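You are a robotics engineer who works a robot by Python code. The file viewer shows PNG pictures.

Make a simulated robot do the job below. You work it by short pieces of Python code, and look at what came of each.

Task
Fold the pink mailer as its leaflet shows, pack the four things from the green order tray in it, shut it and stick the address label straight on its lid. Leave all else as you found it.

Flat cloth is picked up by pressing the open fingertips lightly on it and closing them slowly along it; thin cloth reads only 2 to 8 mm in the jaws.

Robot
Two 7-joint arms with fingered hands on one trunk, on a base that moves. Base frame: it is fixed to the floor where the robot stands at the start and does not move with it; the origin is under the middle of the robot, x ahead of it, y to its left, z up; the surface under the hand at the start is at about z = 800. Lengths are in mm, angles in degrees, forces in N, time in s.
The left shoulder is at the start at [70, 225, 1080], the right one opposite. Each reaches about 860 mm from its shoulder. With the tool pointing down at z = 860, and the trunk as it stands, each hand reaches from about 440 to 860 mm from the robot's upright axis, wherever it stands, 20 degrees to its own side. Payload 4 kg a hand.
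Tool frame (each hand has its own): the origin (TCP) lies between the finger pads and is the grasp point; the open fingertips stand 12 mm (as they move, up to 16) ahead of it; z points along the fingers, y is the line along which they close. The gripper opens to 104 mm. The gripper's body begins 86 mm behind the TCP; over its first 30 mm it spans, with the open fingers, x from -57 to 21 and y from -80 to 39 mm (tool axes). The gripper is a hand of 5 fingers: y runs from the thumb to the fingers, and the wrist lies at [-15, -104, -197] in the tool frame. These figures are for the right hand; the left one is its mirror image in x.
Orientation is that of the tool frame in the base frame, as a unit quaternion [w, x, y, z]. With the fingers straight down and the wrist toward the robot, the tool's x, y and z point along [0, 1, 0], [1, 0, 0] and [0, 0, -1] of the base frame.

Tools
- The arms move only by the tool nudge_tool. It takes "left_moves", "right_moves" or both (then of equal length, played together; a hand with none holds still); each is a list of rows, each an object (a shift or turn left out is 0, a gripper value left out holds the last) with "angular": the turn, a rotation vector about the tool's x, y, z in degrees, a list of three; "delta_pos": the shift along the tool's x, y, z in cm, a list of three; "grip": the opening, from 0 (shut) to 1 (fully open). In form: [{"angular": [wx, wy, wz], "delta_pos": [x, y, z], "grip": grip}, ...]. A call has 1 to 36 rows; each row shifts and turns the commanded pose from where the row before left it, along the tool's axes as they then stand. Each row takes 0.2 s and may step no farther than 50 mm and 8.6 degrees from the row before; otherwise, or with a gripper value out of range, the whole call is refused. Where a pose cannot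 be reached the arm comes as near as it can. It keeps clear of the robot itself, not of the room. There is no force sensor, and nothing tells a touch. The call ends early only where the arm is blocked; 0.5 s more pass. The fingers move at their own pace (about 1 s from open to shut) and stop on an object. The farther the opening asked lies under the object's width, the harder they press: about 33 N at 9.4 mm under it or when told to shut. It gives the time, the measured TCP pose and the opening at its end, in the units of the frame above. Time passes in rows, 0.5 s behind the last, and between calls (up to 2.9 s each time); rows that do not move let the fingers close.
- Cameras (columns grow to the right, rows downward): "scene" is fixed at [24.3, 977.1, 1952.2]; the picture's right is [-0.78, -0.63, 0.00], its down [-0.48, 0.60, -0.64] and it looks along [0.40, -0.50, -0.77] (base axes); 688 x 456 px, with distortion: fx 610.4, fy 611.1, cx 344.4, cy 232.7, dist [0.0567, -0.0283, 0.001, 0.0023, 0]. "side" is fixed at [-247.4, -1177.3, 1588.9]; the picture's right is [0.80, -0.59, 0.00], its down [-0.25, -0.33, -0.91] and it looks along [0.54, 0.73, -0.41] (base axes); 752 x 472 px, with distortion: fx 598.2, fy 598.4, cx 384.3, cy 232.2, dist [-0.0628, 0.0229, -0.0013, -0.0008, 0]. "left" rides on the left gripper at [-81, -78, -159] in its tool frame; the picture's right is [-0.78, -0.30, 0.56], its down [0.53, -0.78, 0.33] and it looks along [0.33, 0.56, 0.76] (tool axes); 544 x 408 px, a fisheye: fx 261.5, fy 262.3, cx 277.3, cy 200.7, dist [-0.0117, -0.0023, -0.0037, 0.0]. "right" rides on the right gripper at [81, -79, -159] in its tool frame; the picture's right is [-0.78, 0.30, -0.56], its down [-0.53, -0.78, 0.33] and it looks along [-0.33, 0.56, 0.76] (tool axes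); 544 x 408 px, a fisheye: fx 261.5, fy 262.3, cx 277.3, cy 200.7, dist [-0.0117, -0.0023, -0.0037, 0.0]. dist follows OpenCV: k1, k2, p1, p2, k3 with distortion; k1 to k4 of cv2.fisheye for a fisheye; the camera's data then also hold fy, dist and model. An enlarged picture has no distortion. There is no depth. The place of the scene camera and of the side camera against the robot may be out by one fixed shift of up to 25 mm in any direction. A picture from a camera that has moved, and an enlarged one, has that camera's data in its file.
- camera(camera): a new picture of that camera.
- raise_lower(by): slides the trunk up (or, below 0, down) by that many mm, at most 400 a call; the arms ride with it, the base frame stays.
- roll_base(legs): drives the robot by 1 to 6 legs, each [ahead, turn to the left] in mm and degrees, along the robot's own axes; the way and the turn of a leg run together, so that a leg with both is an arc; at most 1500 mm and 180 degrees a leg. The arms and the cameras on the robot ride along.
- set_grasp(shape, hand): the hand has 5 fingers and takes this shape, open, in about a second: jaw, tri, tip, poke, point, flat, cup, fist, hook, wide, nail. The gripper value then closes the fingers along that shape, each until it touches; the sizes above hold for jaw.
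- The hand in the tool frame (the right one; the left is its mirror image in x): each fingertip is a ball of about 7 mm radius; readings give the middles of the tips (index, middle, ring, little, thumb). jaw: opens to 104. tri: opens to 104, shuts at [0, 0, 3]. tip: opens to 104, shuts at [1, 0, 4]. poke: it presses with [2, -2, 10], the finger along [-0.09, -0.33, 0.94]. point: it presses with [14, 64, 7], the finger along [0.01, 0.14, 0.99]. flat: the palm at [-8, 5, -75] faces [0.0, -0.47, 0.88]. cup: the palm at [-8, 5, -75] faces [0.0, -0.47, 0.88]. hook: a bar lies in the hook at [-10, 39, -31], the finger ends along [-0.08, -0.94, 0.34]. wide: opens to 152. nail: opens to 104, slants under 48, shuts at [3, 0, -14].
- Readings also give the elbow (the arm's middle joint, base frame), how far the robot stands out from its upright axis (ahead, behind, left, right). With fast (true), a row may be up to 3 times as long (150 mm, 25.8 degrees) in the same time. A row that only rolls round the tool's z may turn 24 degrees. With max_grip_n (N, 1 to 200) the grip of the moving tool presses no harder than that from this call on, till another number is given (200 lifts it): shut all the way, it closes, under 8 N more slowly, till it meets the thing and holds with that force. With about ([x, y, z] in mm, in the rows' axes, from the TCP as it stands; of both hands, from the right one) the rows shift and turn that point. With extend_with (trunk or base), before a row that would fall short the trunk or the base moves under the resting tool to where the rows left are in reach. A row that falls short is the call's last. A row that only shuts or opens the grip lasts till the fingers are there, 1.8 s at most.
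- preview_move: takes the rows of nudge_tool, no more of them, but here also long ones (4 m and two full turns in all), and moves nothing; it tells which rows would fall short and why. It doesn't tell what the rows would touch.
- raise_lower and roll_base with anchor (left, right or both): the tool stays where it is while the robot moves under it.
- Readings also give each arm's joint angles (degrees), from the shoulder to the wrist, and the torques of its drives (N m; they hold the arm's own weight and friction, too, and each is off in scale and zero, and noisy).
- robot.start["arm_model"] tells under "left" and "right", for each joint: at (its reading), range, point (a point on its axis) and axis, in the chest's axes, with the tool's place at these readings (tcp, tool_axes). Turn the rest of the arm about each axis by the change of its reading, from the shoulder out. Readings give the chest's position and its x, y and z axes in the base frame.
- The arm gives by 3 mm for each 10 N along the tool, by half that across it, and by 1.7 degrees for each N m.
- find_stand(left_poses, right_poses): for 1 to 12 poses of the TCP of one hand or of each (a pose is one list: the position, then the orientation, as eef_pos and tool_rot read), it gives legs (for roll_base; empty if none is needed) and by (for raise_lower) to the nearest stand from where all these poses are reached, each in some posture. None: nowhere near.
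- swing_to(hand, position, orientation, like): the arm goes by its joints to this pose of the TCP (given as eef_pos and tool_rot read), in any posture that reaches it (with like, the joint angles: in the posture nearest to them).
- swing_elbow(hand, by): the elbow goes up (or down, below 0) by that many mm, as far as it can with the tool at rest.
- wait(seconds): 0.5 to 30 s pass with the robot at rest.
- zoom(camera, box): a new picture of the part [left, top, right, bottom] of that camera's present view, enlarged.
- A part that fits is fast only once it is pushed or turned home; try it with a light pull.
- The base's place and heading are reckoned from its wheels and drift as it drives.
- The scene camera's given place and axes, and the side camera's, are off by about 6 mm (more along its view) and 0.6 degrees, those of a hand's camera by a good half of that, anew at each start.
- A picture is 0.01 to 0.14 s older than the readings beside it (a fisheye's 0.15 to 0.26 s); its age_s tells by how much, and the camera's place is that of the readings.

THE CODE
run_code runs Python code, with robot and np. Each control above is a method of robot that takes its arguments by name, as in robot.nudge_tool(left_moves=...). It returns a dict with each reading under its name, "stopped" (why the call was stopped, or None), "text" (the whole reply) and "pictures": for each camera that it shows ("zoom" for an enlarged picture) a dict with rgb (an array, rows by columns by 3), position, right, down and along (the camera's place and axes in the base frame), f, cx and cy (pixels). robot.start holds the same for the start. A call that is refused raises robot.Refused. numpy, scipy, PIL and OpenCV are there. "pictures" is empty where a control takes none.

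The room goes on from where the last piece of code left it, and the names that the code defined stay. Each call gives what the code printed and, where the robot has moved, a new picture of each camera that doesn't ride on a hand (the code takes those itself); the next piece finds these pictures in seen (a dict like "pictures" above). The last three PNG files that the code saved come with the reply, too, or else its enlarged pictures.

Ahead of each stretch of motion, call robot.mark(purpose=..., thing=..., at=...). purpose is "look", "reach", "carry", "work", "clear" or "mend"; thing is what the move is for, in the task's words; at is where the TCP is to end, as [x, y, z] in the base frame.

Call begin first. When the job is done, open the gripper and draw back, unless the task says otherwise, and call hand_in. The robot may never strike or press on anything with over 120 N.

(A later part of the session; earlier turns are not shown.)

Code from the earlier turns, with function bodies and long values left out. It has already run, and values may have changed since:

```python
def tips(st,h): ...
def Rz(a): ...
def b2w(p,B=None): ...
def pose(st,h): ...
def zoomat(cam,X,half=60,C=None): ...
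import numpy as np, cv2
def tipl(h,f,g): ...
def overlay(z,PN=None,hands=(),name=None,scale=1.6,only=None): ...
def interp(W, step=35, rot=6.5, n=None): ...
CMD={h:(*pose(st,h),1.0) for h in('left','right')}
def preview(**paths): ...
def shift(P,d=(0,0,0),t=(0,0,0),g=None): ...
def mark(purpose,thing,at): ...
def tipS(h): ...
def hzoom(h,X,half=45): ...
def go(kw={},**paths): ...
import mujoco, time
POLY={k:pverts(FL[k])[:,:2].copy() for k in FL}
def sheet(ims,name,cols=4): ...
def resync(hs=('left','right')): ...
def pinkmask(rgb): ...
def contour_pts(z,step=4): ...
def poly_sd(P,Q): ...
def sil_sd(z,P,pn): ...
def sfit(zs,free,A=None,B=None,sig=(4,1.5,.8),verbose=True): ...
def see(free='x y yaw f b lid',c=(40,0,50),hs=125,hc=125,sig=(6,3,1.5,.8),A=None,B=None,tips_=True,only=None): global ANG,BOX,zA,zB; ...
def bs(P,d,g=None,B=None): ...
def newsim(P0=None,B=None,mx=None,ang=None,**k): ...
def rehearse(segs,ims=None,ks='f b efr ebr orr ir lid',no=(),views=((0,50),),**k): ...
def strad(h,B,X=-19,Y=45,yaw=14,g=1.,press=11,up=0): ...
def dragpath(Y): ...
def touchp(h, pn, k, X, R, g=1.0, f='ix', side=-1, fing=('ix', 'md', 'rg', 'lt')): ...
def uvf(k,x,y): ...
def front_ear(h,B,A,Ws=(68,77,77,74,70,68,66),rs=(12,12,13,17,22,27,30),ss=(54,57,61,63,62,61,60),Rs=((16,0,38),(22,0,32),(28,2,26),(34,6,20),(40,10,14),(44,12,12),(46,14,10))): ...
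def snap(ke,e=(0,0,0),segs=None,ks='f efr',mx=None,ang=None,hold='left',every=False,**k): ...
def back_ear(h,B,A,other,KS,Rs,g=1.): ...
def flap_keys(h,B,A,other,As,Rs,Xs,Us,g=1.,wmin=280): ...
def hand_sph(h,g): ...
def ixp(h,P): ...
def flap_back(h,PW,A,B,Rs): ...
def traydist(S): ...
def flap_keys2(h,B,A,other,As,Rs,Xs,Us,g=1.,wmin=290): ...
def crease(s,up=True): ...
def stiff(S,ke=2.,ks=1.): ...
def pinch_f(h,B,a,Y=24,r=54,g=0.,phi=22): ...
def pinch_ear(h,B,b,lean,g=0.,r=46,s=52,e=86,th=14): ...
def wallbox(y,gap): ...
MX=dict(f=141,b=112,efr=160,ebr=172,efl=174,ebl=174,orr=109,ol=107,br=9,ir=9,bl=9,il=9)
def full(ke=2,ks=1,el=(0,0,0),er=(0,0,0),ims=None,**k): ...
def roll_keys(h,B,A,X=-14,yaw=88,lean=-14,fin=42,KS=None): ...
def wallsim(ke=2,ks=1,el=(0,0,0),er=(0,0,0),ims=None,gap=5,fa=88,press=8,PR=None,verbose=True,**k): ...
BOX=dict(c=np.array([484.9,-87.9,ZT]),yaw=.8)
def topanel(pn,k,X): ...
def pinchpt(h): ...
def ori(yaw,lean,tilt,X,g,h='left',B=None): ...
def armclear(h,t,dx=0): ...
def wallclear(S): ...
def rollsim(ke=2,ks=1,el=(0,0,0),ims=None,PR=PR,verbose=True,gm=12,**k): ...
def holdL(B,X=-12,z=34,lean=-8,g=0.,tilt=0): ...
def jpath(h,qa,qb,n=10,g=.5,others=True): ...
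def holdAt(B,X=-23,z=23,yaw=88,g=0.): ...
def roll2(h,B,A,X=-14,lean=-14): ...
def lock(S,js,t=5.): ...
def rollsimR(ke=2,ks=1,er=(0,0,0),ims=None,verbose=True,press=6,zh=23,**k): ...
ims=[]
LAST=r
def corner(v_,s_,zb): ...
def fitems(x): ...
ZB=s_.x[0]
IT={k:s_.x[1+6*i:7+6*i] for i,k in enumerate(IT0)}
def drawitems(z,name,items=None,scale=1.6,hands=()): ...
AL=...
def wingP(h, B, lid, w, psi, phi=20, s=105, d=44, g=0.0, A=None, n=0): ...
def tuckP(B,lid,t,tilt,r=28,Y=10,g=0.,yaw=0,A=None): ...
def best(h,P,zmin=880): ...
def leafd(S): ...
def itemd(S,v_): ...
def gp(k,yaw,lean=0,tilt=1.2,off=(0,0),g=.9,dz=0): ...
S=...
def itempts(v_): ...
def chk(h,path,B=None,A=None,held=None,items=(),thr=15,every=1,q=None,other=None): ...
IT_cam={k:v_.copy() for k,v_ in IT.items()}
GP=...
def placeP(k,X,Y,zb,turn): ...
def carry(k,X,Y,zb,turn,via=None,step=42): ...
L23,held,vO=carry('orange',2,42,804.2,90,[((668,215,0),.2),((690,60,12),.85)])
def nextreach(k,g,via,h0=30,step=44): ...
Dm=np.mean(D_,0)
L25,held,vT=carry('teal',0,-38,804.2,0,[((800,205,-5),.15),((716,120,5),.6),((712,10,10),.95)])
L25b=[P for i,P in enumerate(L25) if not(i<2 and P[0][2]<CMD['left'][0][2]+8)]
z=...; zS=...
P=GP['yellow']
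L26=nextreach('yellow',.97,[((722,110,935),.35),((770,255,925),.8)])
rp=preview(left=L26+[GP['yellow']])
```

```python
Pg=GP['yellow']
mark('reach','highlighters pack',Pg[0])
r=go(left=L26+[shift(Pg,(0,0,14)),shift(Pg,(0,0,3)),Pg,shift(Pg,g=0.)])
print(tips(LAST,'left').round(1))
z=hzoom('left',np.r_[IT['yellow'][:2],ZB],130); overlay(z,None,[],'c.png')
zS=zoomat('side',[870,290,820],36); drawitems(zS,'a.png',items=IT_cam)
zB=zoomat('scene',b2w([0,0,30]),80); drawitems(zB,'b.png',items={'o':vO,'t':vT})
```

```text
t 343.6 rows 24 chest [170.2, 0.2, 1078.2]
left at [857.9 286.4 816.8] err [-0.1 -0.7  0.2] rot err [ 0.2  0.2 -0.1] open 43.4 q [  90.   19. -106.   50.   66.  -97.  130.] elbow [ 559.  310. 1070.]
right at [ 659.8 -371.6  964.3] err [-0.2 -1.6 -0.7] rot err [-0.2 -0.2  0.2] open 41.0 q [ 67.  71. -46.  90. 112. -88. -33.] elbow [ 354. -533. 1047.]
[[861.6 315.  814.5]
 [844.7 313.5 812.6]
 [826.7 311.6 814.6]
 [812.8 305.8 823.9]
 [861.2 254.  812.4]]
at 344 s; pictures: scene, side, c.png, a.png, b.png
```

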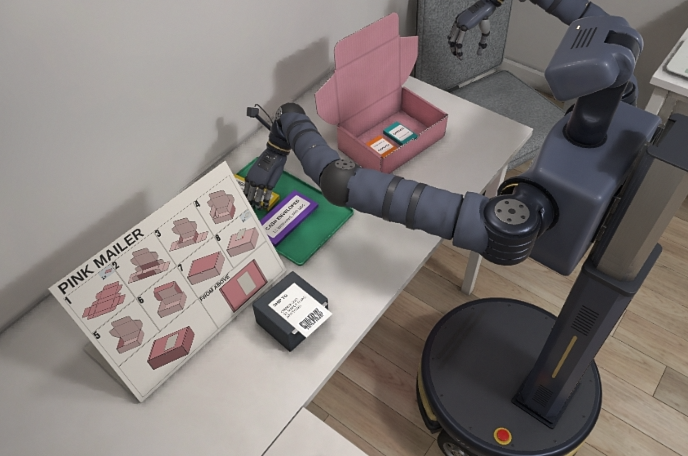

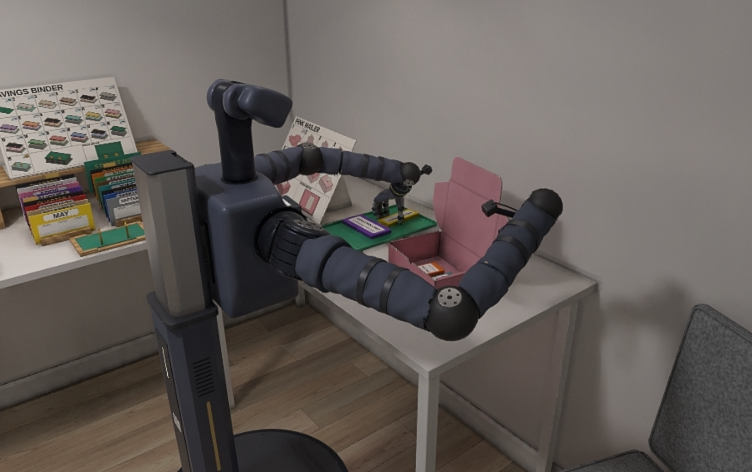

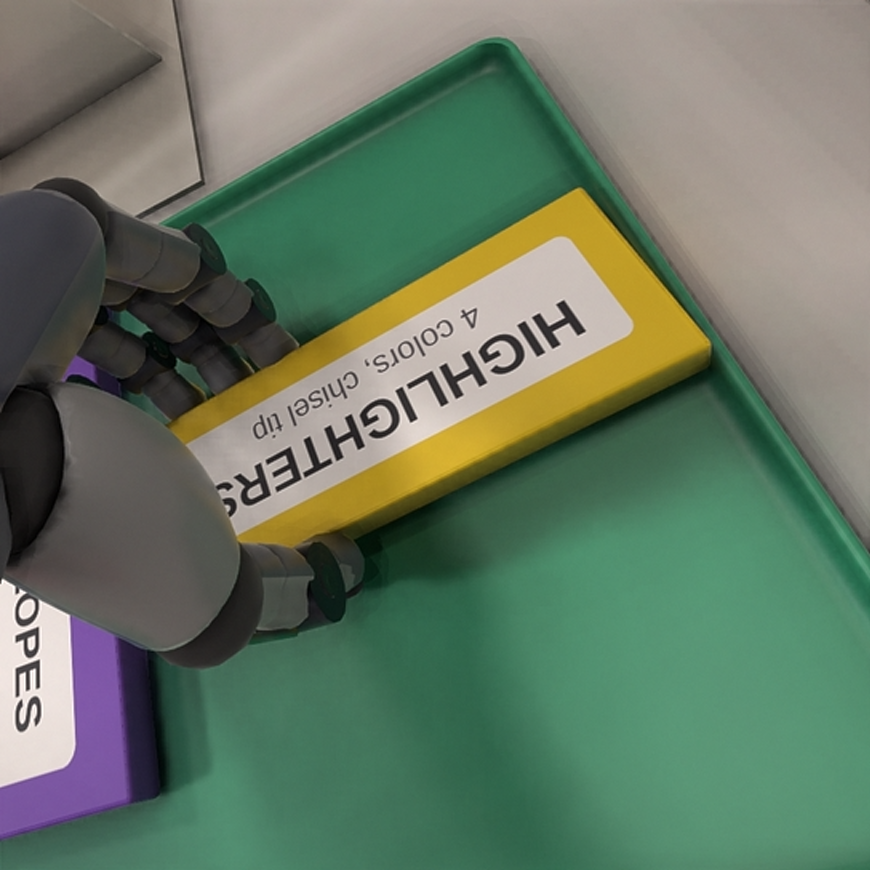

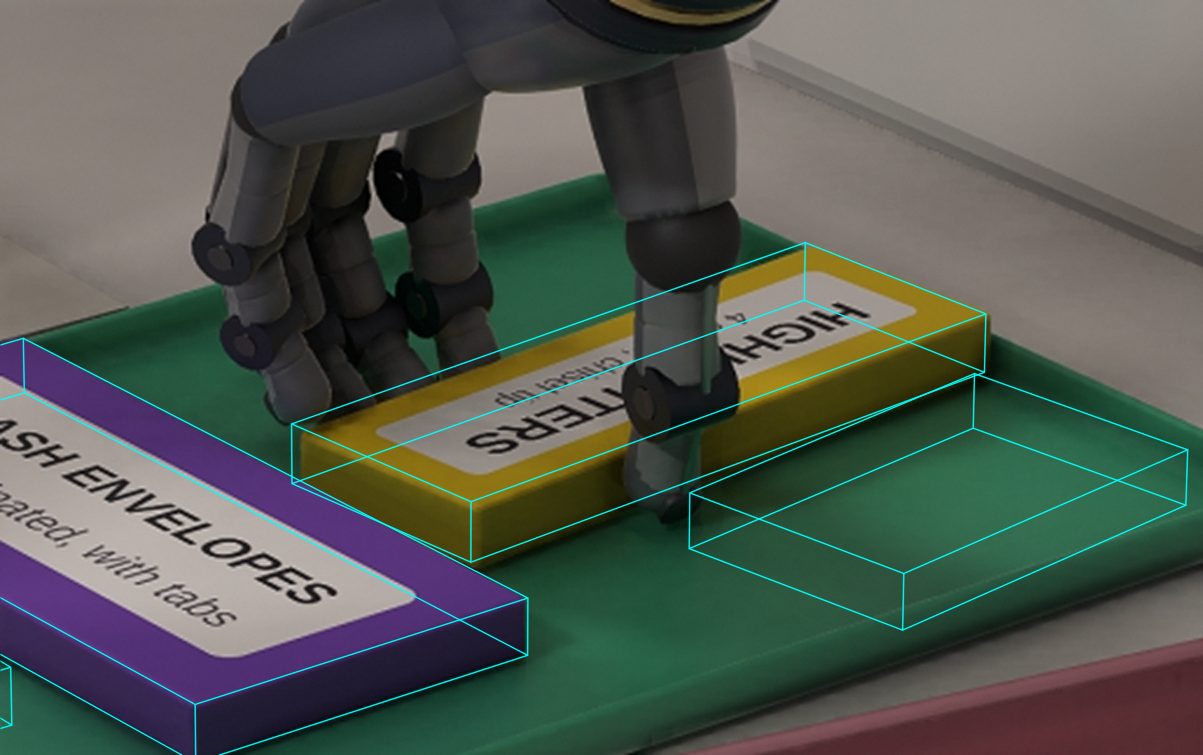

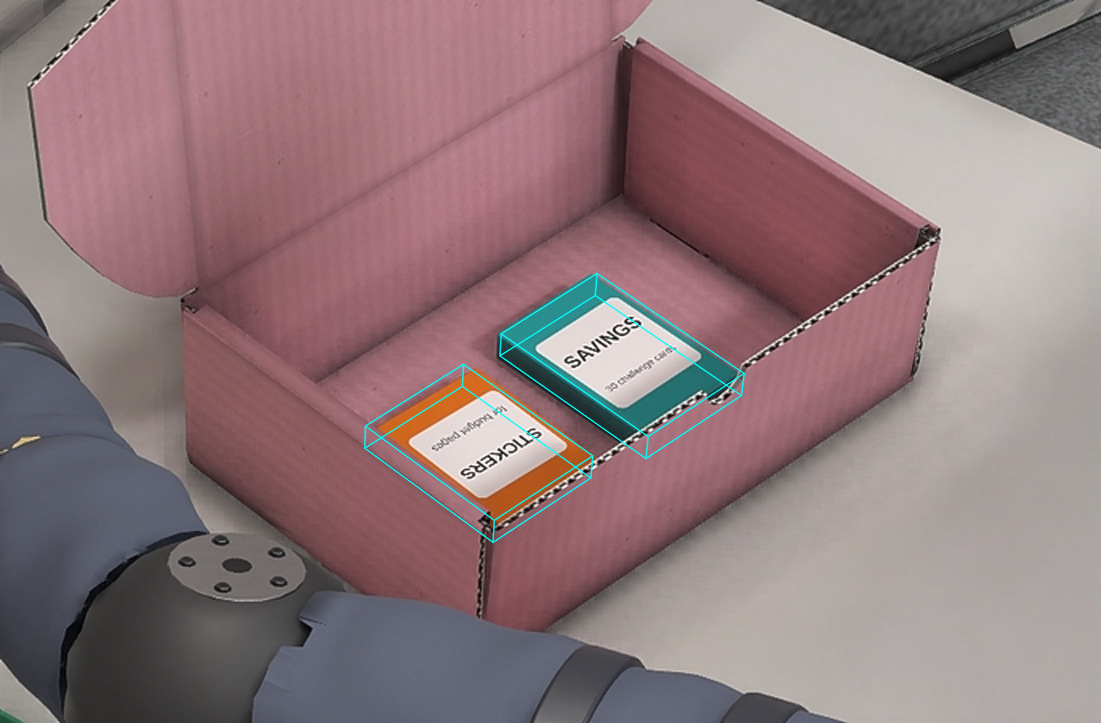

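```python
L27,held,vY=carry('yellow',2,2,816.6,-90,[((765,250,0),.2),((705,120,10),.7),((712,20,10),.97)])
chk('left',L27,held=held,items=['purple','o_in','t_in'],other=[CMD['right']],thr=22)
rp=preview(left=L27)
```

```text
0 [858 287 836] 0.0 [] [] {} leaf 76 {} 482(wrist-md) 593 [  91   19 -105   51   66  -99  130] 
1 [840 280 870] 0.0 [] [] {} leaf 82 {} 474(wrist-md) 567 [  97   24 -107   63   68 -101  131] 
2 [811 268 892] 0.0 [] [] {} leaf 94 {} 463(wrist-md) 525 [ 102   29 -109   77   70 -101  133] 
3 [781 255 911] 0.0 [] [] {} leaf 102 {} 457(wrist-md) 484 [ 107   33 -111   89   71 -100  133] 
4 [761 239 921] 0.0 [] [] {} leaf 114 {} 452(wrist-ix) 454 [ 110   35 -112   97   72  -99  131] 
5 [751 220 923] 0.0 [] [] {} leaf 130 {} 433(cam-md) 435 [ 111   35 -112  102   70  -96  129] 
6 [743 202 925] 0.0 [] [] {} leaf 146 {} 411(cam-md) 419 [ 111   36 -111  106   69  -94  125] 
7 [734 183 926] 0.0 [] [] {} leaf 162 {} 393(cam-md) 404 [ 111   36 -109  109   67  -92  122] 
8 [726 165 928] 0.0 [] [] {} leaf 178 {} 377(cam-md) 391 [ 111   37 -108  112   66  -90  118] 
9 [717 146 929] 0.0 [] [] {} leaf 196 {} 364(cam-ix) 380 [ 110   37 -106  115   65  -88  114] 
10 [710 127 930] 0.0 [] [] {} leaf 215 {} 352(cam-ix) 372 [ 109   37 -104  116   63  -85  109] 
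11 [707 104 931] 0.0 [] [] {} leaf 235 {} 339(cam-ix) 371 [ 108   36 -103  117   63  -82  104] 
12 [708  78 931] 0.0 [] [] {} leaf 230 {} 324(cam-ix) 377 [ 106   35 -101  115   62  -79   98] 
13 [710  52 931] 0.0 [] [] {} leaf 223 {} 310(cam-ix) 385 [105  33 -99 113  62 -75  92] 
14 [712  19 930] 0.0 [] [] {} leaf 213 {} 289(cam-ix) 400 [103  29 -97 110  63 -72  86] 
15 [716 -20 929] 0.0 [] [] {} leaf 205 {} 257(cam-ix) 420 [101  23 -96 105  63 -71  84] 
16 [719 -56 915] 0.0 [] [] {} leaf 202 {} 222(cam-ix) 439 [ 99  17 -96 101  61 -71  84] 
17 [720 -66 879] 0.0 [] [] {} leaf 193 {} 205(cam-ix) 444 [ 95  16 -97 100  56 -70  86] 
18 [720 -66 851] 0.0 [] [] {} leaf 184 {} 200(cam-ix) 445 [ 91  16 -98  99  52 -69  87] 
19 [720 -66 839] 0.0 [] [] {'o_in': 11} leaf 180 {} 199(cam-ix) 446 [ 89  16 -97  99  50 -69  86] 
20 [720 -66 830] 0.0 ['base:mdT 14', 'table:mdT 17'] ['base:it 15', 'table:it 18'] {'o_in': 2} leaf 176 {} 199(cam-ix) 448 [ 87  16 -97  99  48 -69  86] 
21 [720 -66 827] 0.0 ['base:mdT 11', 'table:mdT 14'] ['base:it 12', 'table:it 15'] {'o_in': 0} leaf 174 {} 199(cam-ix) 448 [ 86  16 -96  99  47 -70  86] 
every row is in reach
at 344 s; pictures: scene, side
```

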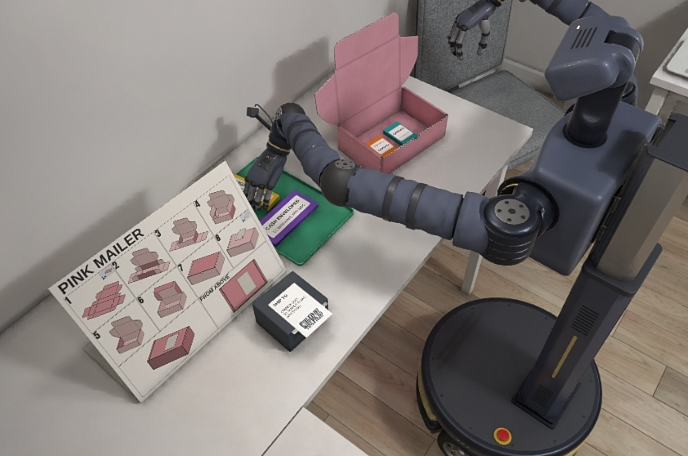

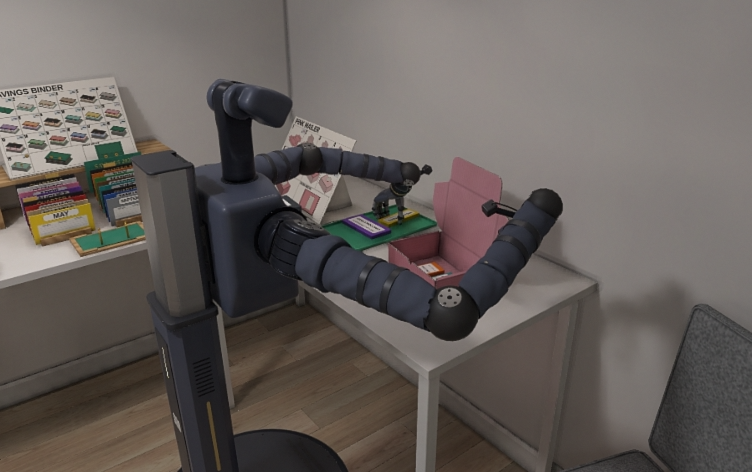

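```python
L27[-1]=shift(L27[-1],(0,0,.5))
mark('carry','highlighters pack',L27[-1][0])
r=go(left=L27)
z=hzoom('left',np.r_[vY[:2],ZB],150); overlay(z,None,[],'c.png')
zS=zoomat('side',b2w([0,0,40]),50); drawitems(zS,'b.png',items={'y':vY},hands=[tipS('left')])
```

```text
t 348.3 rows 22 chest [170.0, -0.6, 1080.7]
left at [720.5 -66.6 829.8] err [ 0.2 -0.4  2. ] rot err [-0.1 -0.2  0.2] open 43.8 q [  93.   14. -104.   98.   51.  -65.   91.] elbow [ 566.  289. 1091.]
right at [ 659.8 -371.6  964.4] err [-0.2 -1.6 -0.6] rot err [-0.2 -0.2  0.2] open 41.0 q [ 67.  71. -47.  90. 112. -87. -33.] elbow [ 354. -533. 1047.]
at 348 s; pictures: scene, side, c.png, b.png
```

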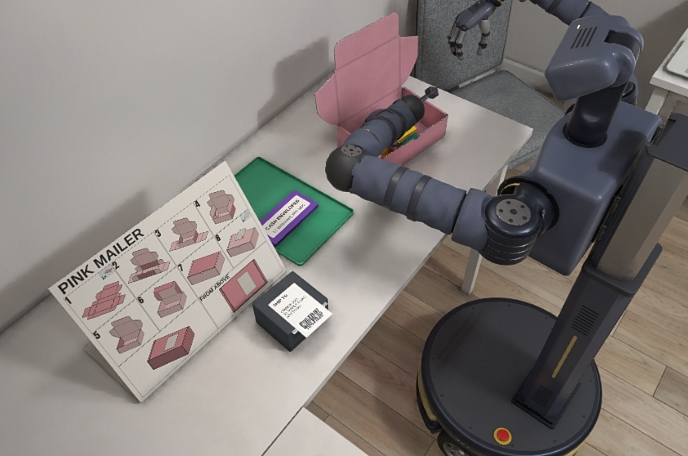

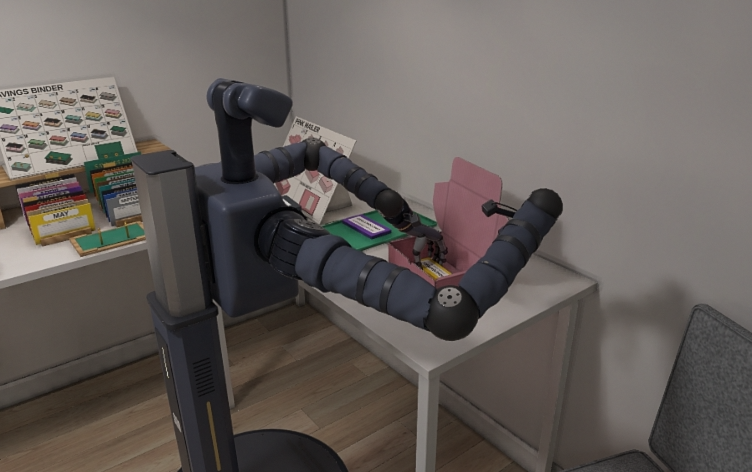

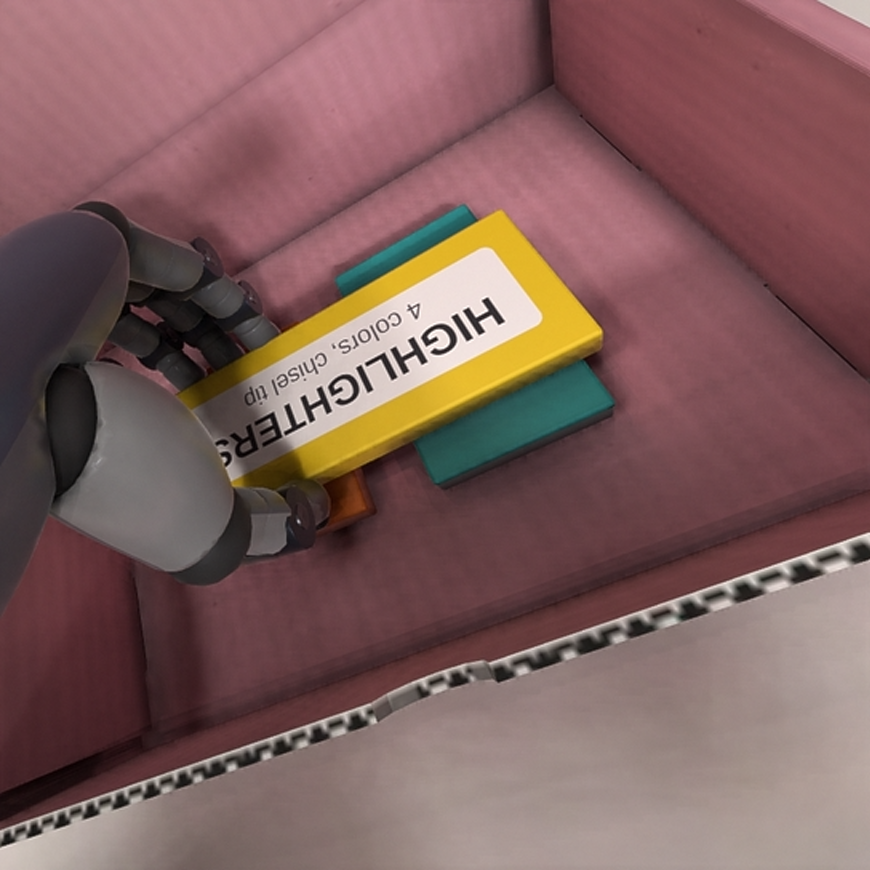

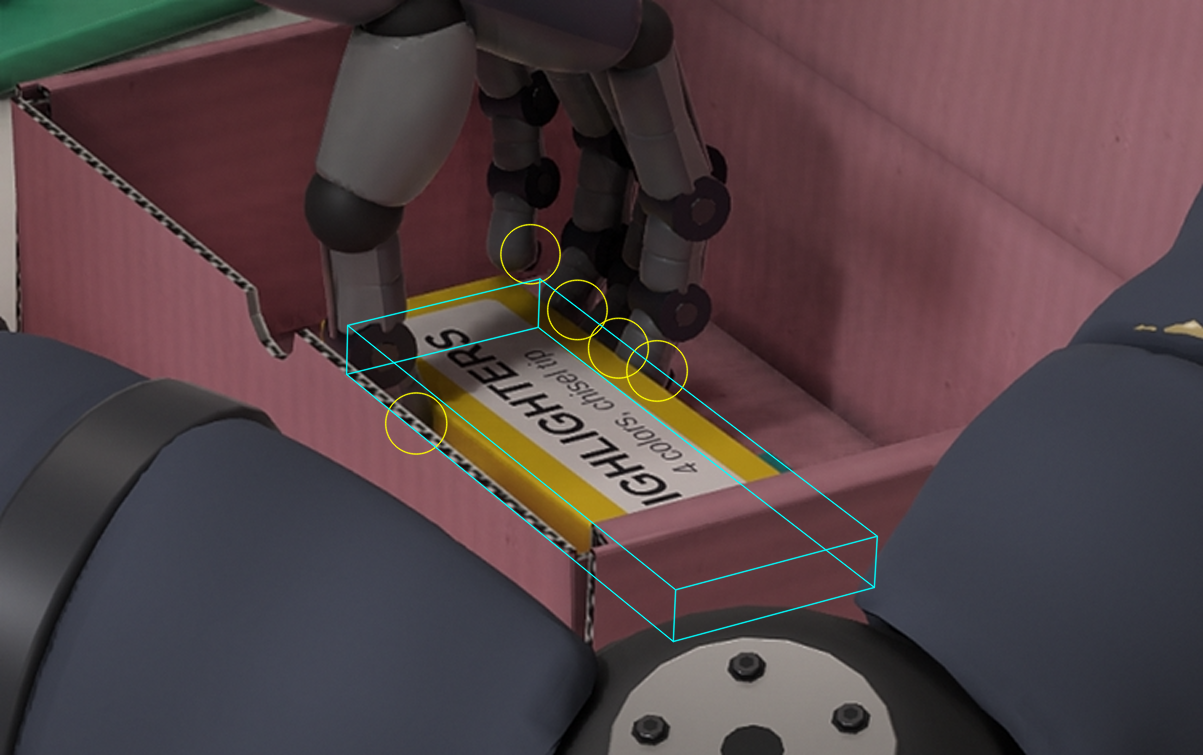

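```python
IT['y_in']=vY
L28=nextreach('purple',.68,[((725,110,933),.5),((745,250,915),.9)])
Pg=GP['purple']; L28+=[shift(Pg,(0,0,14)),shift(Pg,(0,0,3)),Pg,shift(Pg,g=0.)]
chk('left',L28[:-1],items=['purple'],thr=20,every=2)
rp=preview(left=L28)
if 'every row' in rp['text']:
    mark('reach','cash envelopes pack',Pg[0])
    r=go(left=L28)
    print(tips(LAST,'left').round(1))
    z=hzoom('left',np.r_[IT['purple'][:2],ZB],150); overlay(z,None,[],'c.png')
    zS=zoomat('side',[755,295,820],36); drawitems(zS,'a.png',items={'p':IT_cam['purple']})
    zB=zoomat('scene',b2w([0,0,30]),80); drawitems(zB,'b.png',items={'y':vY})
```

```text
0 [720 -66 829] 0.68 ['base:mdT 13', 'table:mdT 16']  {} leaf 185 {}  448 [  91   15 -101   99   50  -66   89] 
2 [720 -66 892] 0.68 []  {} leaf 194 {}  444 [ 95  16 -95 100  56 -71  84] 
4 [722  -3 931] 0.74 []  {} leaf 198 {}  419 [ 98  26 -92 106  61 -74  80] 
6 [724  81 932] 0.83 []  {} leaf 212 {}  394 [ 98  38 -92 111  62 -74  75] 
8 [733 164 926] 0.9 []  {} leaf 184 {}  388 [ 97  50 -91 113  63 -71  67] 
10 [746 246 911] 0.96 []  {} leaf 103 {}  401 [ 94  59 -90 110  63 -67  57] 
12 [758 287 859] 0.97 []  {} leaf 60 {}  418 [ 86  62 -90 106  59 -61  54] 
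14 [758 287 830] 0.97 ['table:mdT 18']  {'purple': 12} leaf 61 {}  421 [ 82  62 -89 105  55 -58  56] 
16 [758 287 816] 0.97 ['table:mdT 4']  {'purple': 8} leaf 61 {}  423 [ 78  62 -88 105  53 -58  56] 
every row is in reach
t 353.3 rows 18 chest [170.2, -1.0, 1079.4]
left at [757.  287.6 816.9] err [-1.   0.8  0.8] rot err [ 0.1 -0.1 -0.3] open 82.6 q [  94.   61. -107.  105.   56.  -52.   61.] elbow [ 419.  504. 1086.]
right at [ 659.8 -371.5  964.3] err [-0.2 -1.5 -0.7] rot err [-0.2 -0.2  0.2] open 41.0 q [ 67.  71. -46.  90. 112. -87. -33.] elbow [ 354. -533. 1047.]
[[809.2 281.9 812.4]
 [804.6 300.4 813.4]
 [804.4 316.9 816.8]
 [802.2 331.5 830.6]
 [713.8 285.5 812. ]]
at 353 s; pictures: scene, side, c.png, a.png, b.png
```

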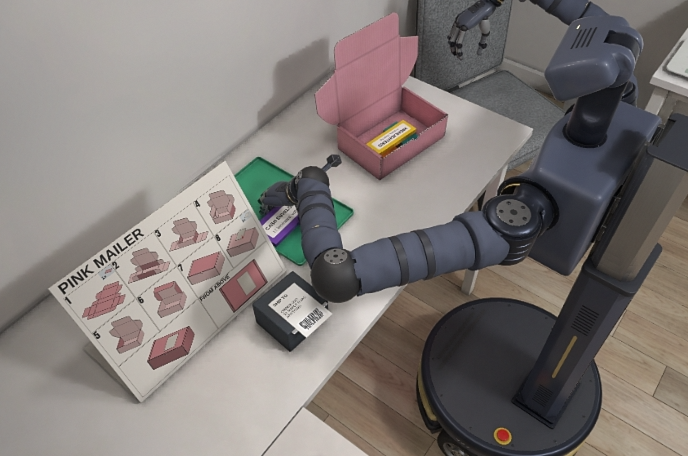

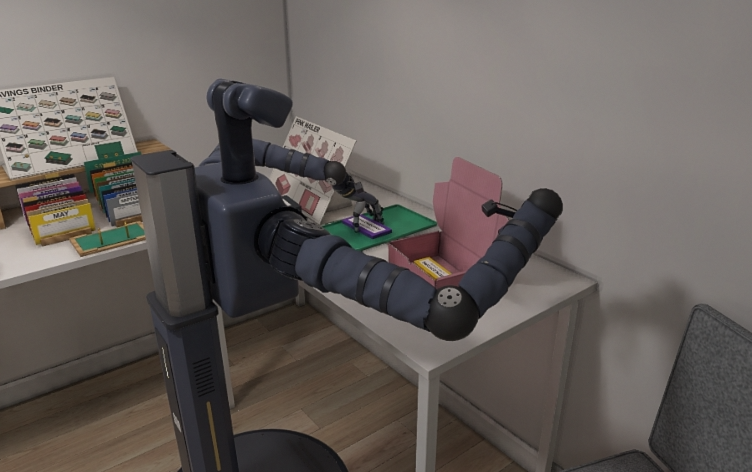

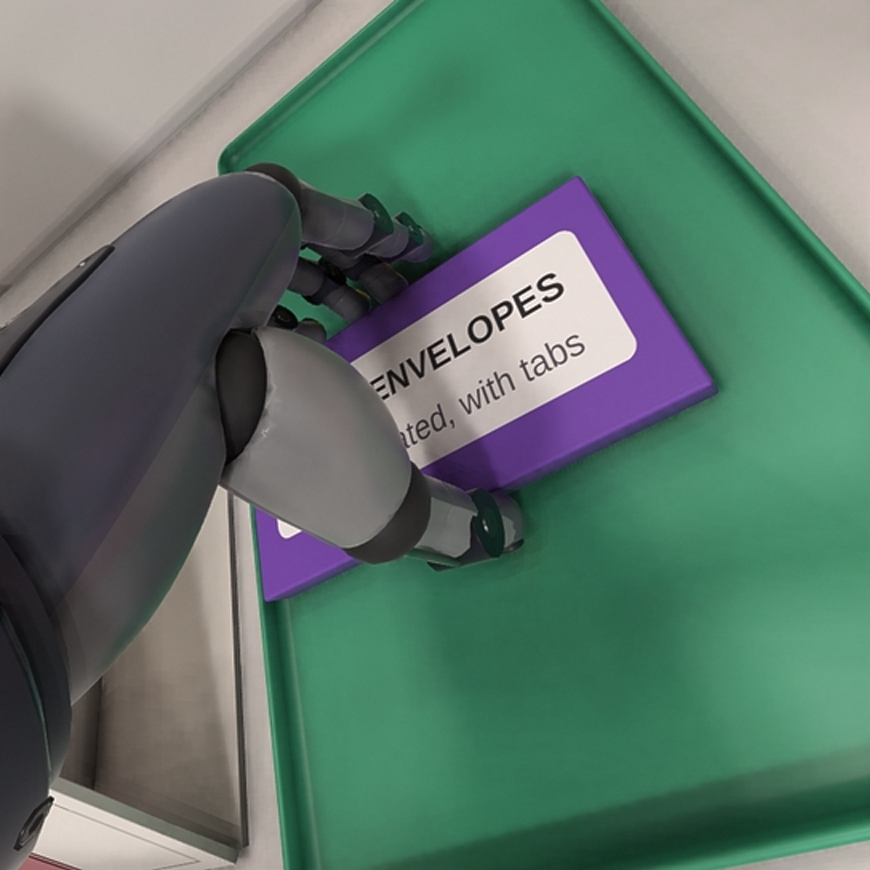

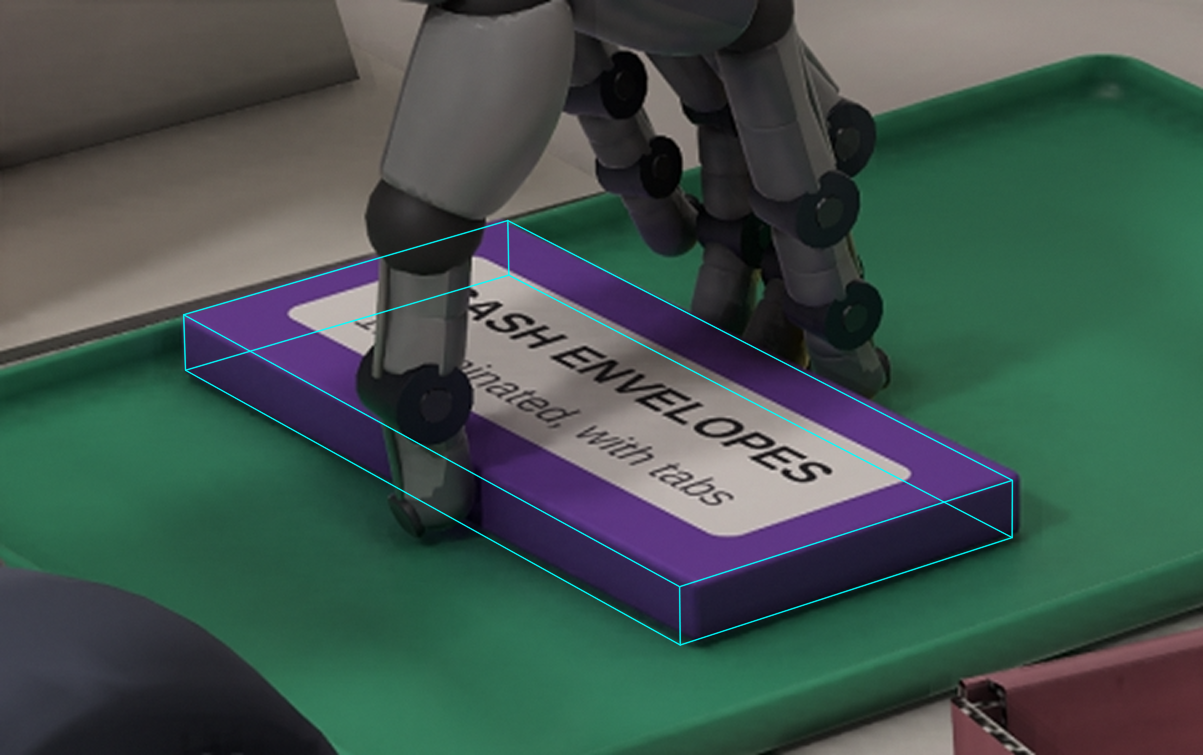

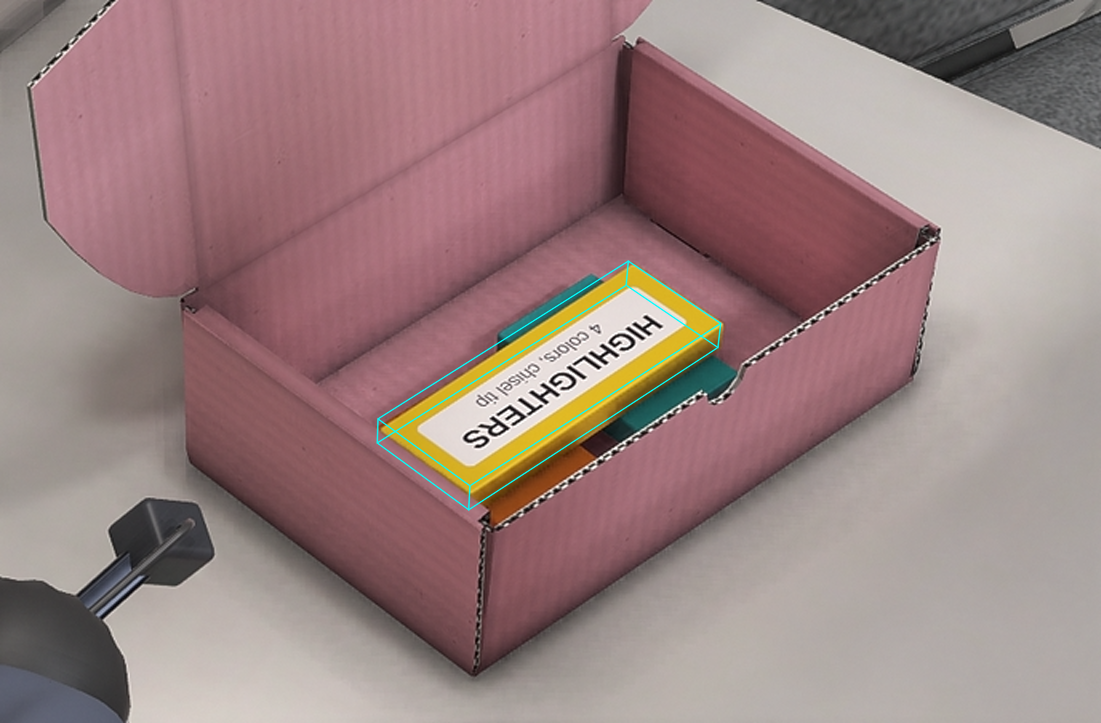

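```python
L29,held,vP=carry('purple',4,0,829.3,0,[((738,200,0),.3),((715,70,10),.85)])
L29=[shift(CMD['left'],(0,-1,6))]+L29
chk('left',L29,held=held,items=['y_in'],other=[CMD['right']],thr=22)
print(min(leafd(np.c_[held@P[1].T+P[0],np.zeros(len(held))]) for P in L29))
rp=preview(left=L29)
if 'every row' in rp['text']:
    mark('carry','cash envelopes pack',L29[-1][0])
    r=go(left=L29)
    z=hzoom('left',np.r_[vP[:2],ZB],150); overlay(z,None,[],'c.png')
    zS=zoomat('side',b2w([0,0,40]),50); drawitems(zS,'b.png',items={'p':vP},hands=[tipS('left')])
```

```text
0 [758 286 822] 0.0 ['table:mdT 9'] ['table:it 10'] {} leaf 62 {} 511(cam-ix) 421 [  91   61 -103  105   56  -54   60] 
1 [758 287 835] 0.0 [] [] {} leaf 60 {} 512(cam-ix) 420 [ 90  62 -99 105  57 -56  58] 
2 [754 271 868] 0.0 [] [] {} leaf 77 {} 498(cam-ix) 411 [ 92  61 -95 107  60 -61  57] 
3 [748 242 892] 0.0 [] [] {} leaf 106 {} 474(cam-ix) 401 [ 93  59 -93 110  61 -66  59] 
4 [741 210 911] 0.0 [] [] {} leaf 139 {} 447(cam-ix) 394 [ 94  55 -91 111  62 -70  61] 
5 [734 175 922] 0.0 [] [] {} leaf 176 {} 417(cam-ix) 389 [ 95  51 -89 113  62 -73  64] 
6 [727 138 925] 0.0 [] [] {} leaf 208 {} 386(cam-ix) 387 [ 95  46 -89 113  62 -75  67] 
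7 [721 101 928] 0.0 [] [] {} leaf 209 {} 354(cam-ix) 388 [ 96  41 -89 113  61 -76  70] 
8 [716  63 929] 0.0 [] [] {} leaf 206 {} 321(cam-ix) 394 [ 96  35 -89 111  61 -78  73] 
9 [715  25 929] 0.0 [] [] {} leaf 196 {} 286(cam-ix) 407 [ 97  29 -90 108  61 -79  76] 
10 [715 -12 928] 0.0 [] [] {} leaf 195 {} 250(cam-ix) 423 [ 97  22 -90 105  61 -79  78] 
11 [715 -50 927] 0.0 [] [] {} leaf 202 {} 215(cam-ix) 442 [ 97  16 -91 100  61 -79  80] 
12 [716 -87 921] 0.0 [] [] {} leaf 215 {} 180(cam-ix) 462 [ 97  10 -92  95  60 -79  81] 
13 [ 716 -105  890] 0.0 [] [] {} leaf 217 {} 156(cam-ix) 472 [ 94   7 -94  92  57 -77  83] 
14 [ 716 -106  863] 0.0 [] [] {} leaf 212 {} 151(cam-ix) 472 [ 92   6 -96  92  54 -76  84] 
15 [ 716 -106  852] 0.0 [] [] {'y_in': 11} leaf 209 {} 149(cam-ix) 473 [ 90   6 -96  92  53 -76  84] 
16 [ 716 -106  843] 0.0 [] [] {'y_in': 2} leaf 206 {} 148(cam-ix) 474 [ 89   6 -96  92  51 -75  84] 
17 [ 716 -106  840] 0.0 [] [] {'y_in': 0} leaf 205 {} 148(cam-ix) 474 [ 88   6 -96  92  51 -76  84] 
41
every row is in reach
t 357.4 rows 18 chest [170.0, -1.1, 1079.4]
left at [ 717.  -107.4  843.4] err [ 1.3 -1.8  3.3] rot err [-0.2 -0.2 -0.1] open 81.0 q [  95.    5. -103.   92.   56.  -70.   89.] elbow [ 572.  230. 1104.]
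right at [ 659.7 -371.6  964.4] err [-0.3 -1.6 -0.6] rot err [-0.2 -0.2  0.2] open 41.0 q [ 67.  71. -46.  90. 112. -87. -33.] elbow [ 354. -533. 1047.]
at 357 s; pictures: scene, side, c.png, b.png
```

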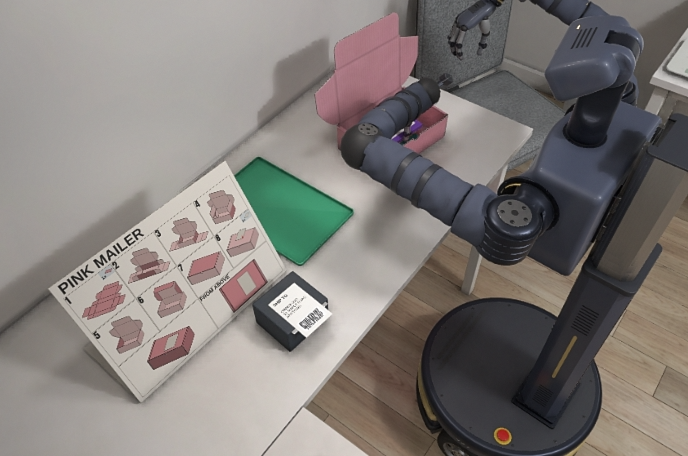

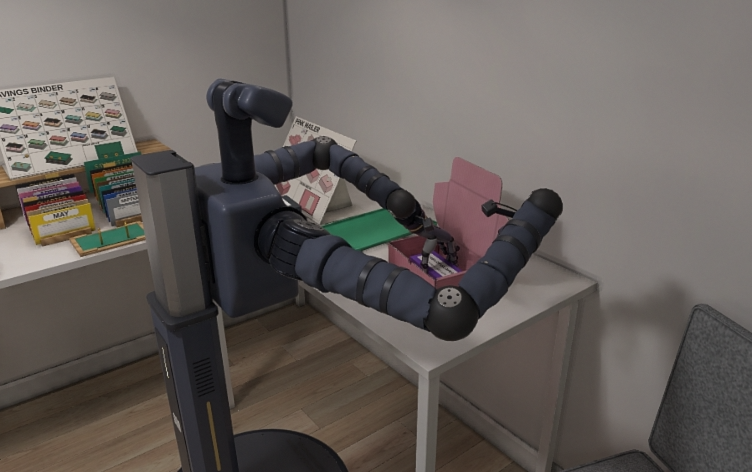

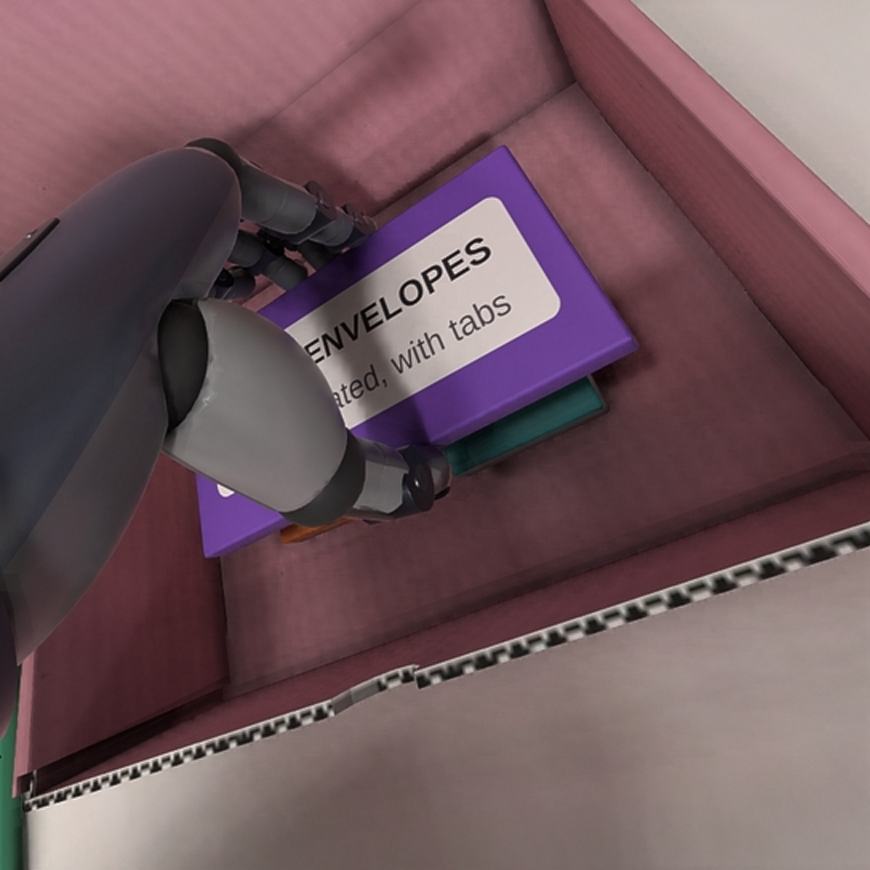

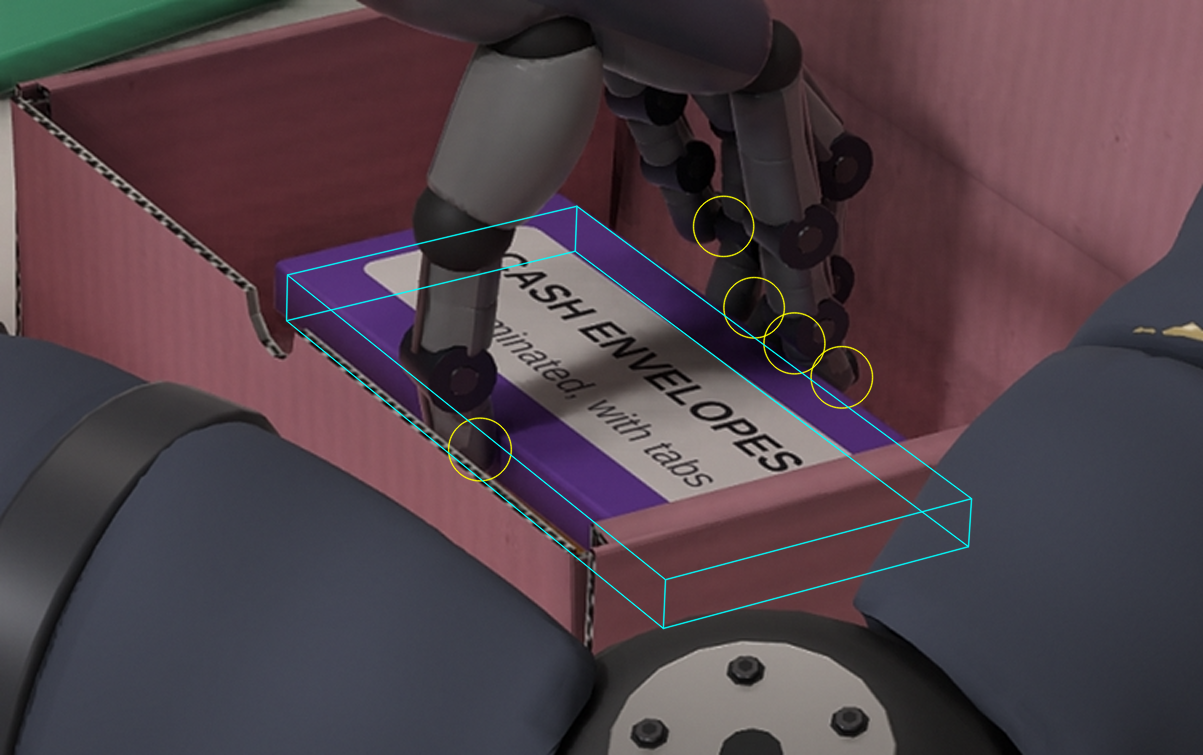

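```python
print(S.J, S.My.round(3), S.k0.round(4), S.rr, sum(S.m.body_mass[S.m.body(n).id] for n in POLY))
print({j:np.degrees(S.m.jnt_range[S.jid[i]]).round().tolist() for i,j in enumerate(S.J)})
MXL={**MX,'bl':92,'il':92,'br':92,'ir':92,'lid':5}
def lidsim(P0,ks=1,mi=.1,ang=None,mx=None,B=None,**k):
    A_={'f':87,'b':85,'efl':90,'efr':90,'ebl':90,'ebr':90,'ol':90,'orr':90,'bl':90,'il':90,'br':90,'ir':90,'lid':-1,**(ang or {})}
    S=stiff(newsim(P0=P0,B=B or BOX,mx={**MXL,**(mx or {})},ang=A_,**k),2,ks); lock(S,['ol','bl','il','orr','br','ir','f'])
    b_=S.m.body('base').id; S.m.body_mass[b_]+=mi; S.m.body_inertia[b_]*=3; mujoco.mj_setConst(S.m,mujoco.MjData(S.m))
    S.m.jnt_range[S.jid[S.J.index('b')]]=np.radians([85,91]); S.m.jnt_limited[S.jid[S.J.index('b')]]=1
    return S
AL.update(lid=-1)
def tuck_path(B,r=30,Y=2,KT=((0,8),(8,26),(20,40),(35,54),(50,66),(65,76),(80,83),(95,88),(112,90))):
    return [tuckP(B,-1,t,tl,r=r,Y=Y) for t,tl in KT]
def runtuck(ks=1,e=(0,0,0),ims=None,gm=14,verbose=True,**k):
    TP=tuck_path(BOX); S=lidsim(dict(left=shift(TP[0],g=.35)),ks=ks,err=dict(left=e),**k); S.gmax['left']=gm
    def st(nm,show=False,**p):
        S.run(**p)
        if verbose or show: print(nm,S.line('b lid tk wl'))
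        if ims is not None: ims.append(S.draw(-90,0,c=b2w([-10,0,190]),sc=.9))
    st('close',left=[TP[0]]*3)
    for i,P in enumerate(TP[1:]): st(str(i),show=i==len(TP)-2,left=interp([S.cmd['left'],P],n=2))
    Po_=shift(TP[-1],(0,0,18),g=.45); st('open',left=[Po_]*3); st('out',True,left=interp([Po_,shift(Po_,(0,0,25),t=(0,0,-75))],n=4)); 
    return S
ims=[]; S=runtuck(ims=ims); sheet(ims,'a.png')
for kw_ in (dict(ks=2.5),dict(ks=2.5,mi=.05),dict(ks=2.5,e=(4,0,0)),dict(ks=2.5,e=(-4,0,3))): print(kw_); runtuck(verbose=False,**kw_)
```

```text
Traceback (most recent call last):
  File "code217", line 1, in <module>
    print(S.J, S.My.round(3), S.k0.round(4), S.rr, sum(S.m.body_mass[S.m.body(n).id] for n in POLY))
          ^^^
AttributeError: 'numpy.ndarray' object has no attribute 'J'
at 357 s; pictures: none, as the robot has not moved
```

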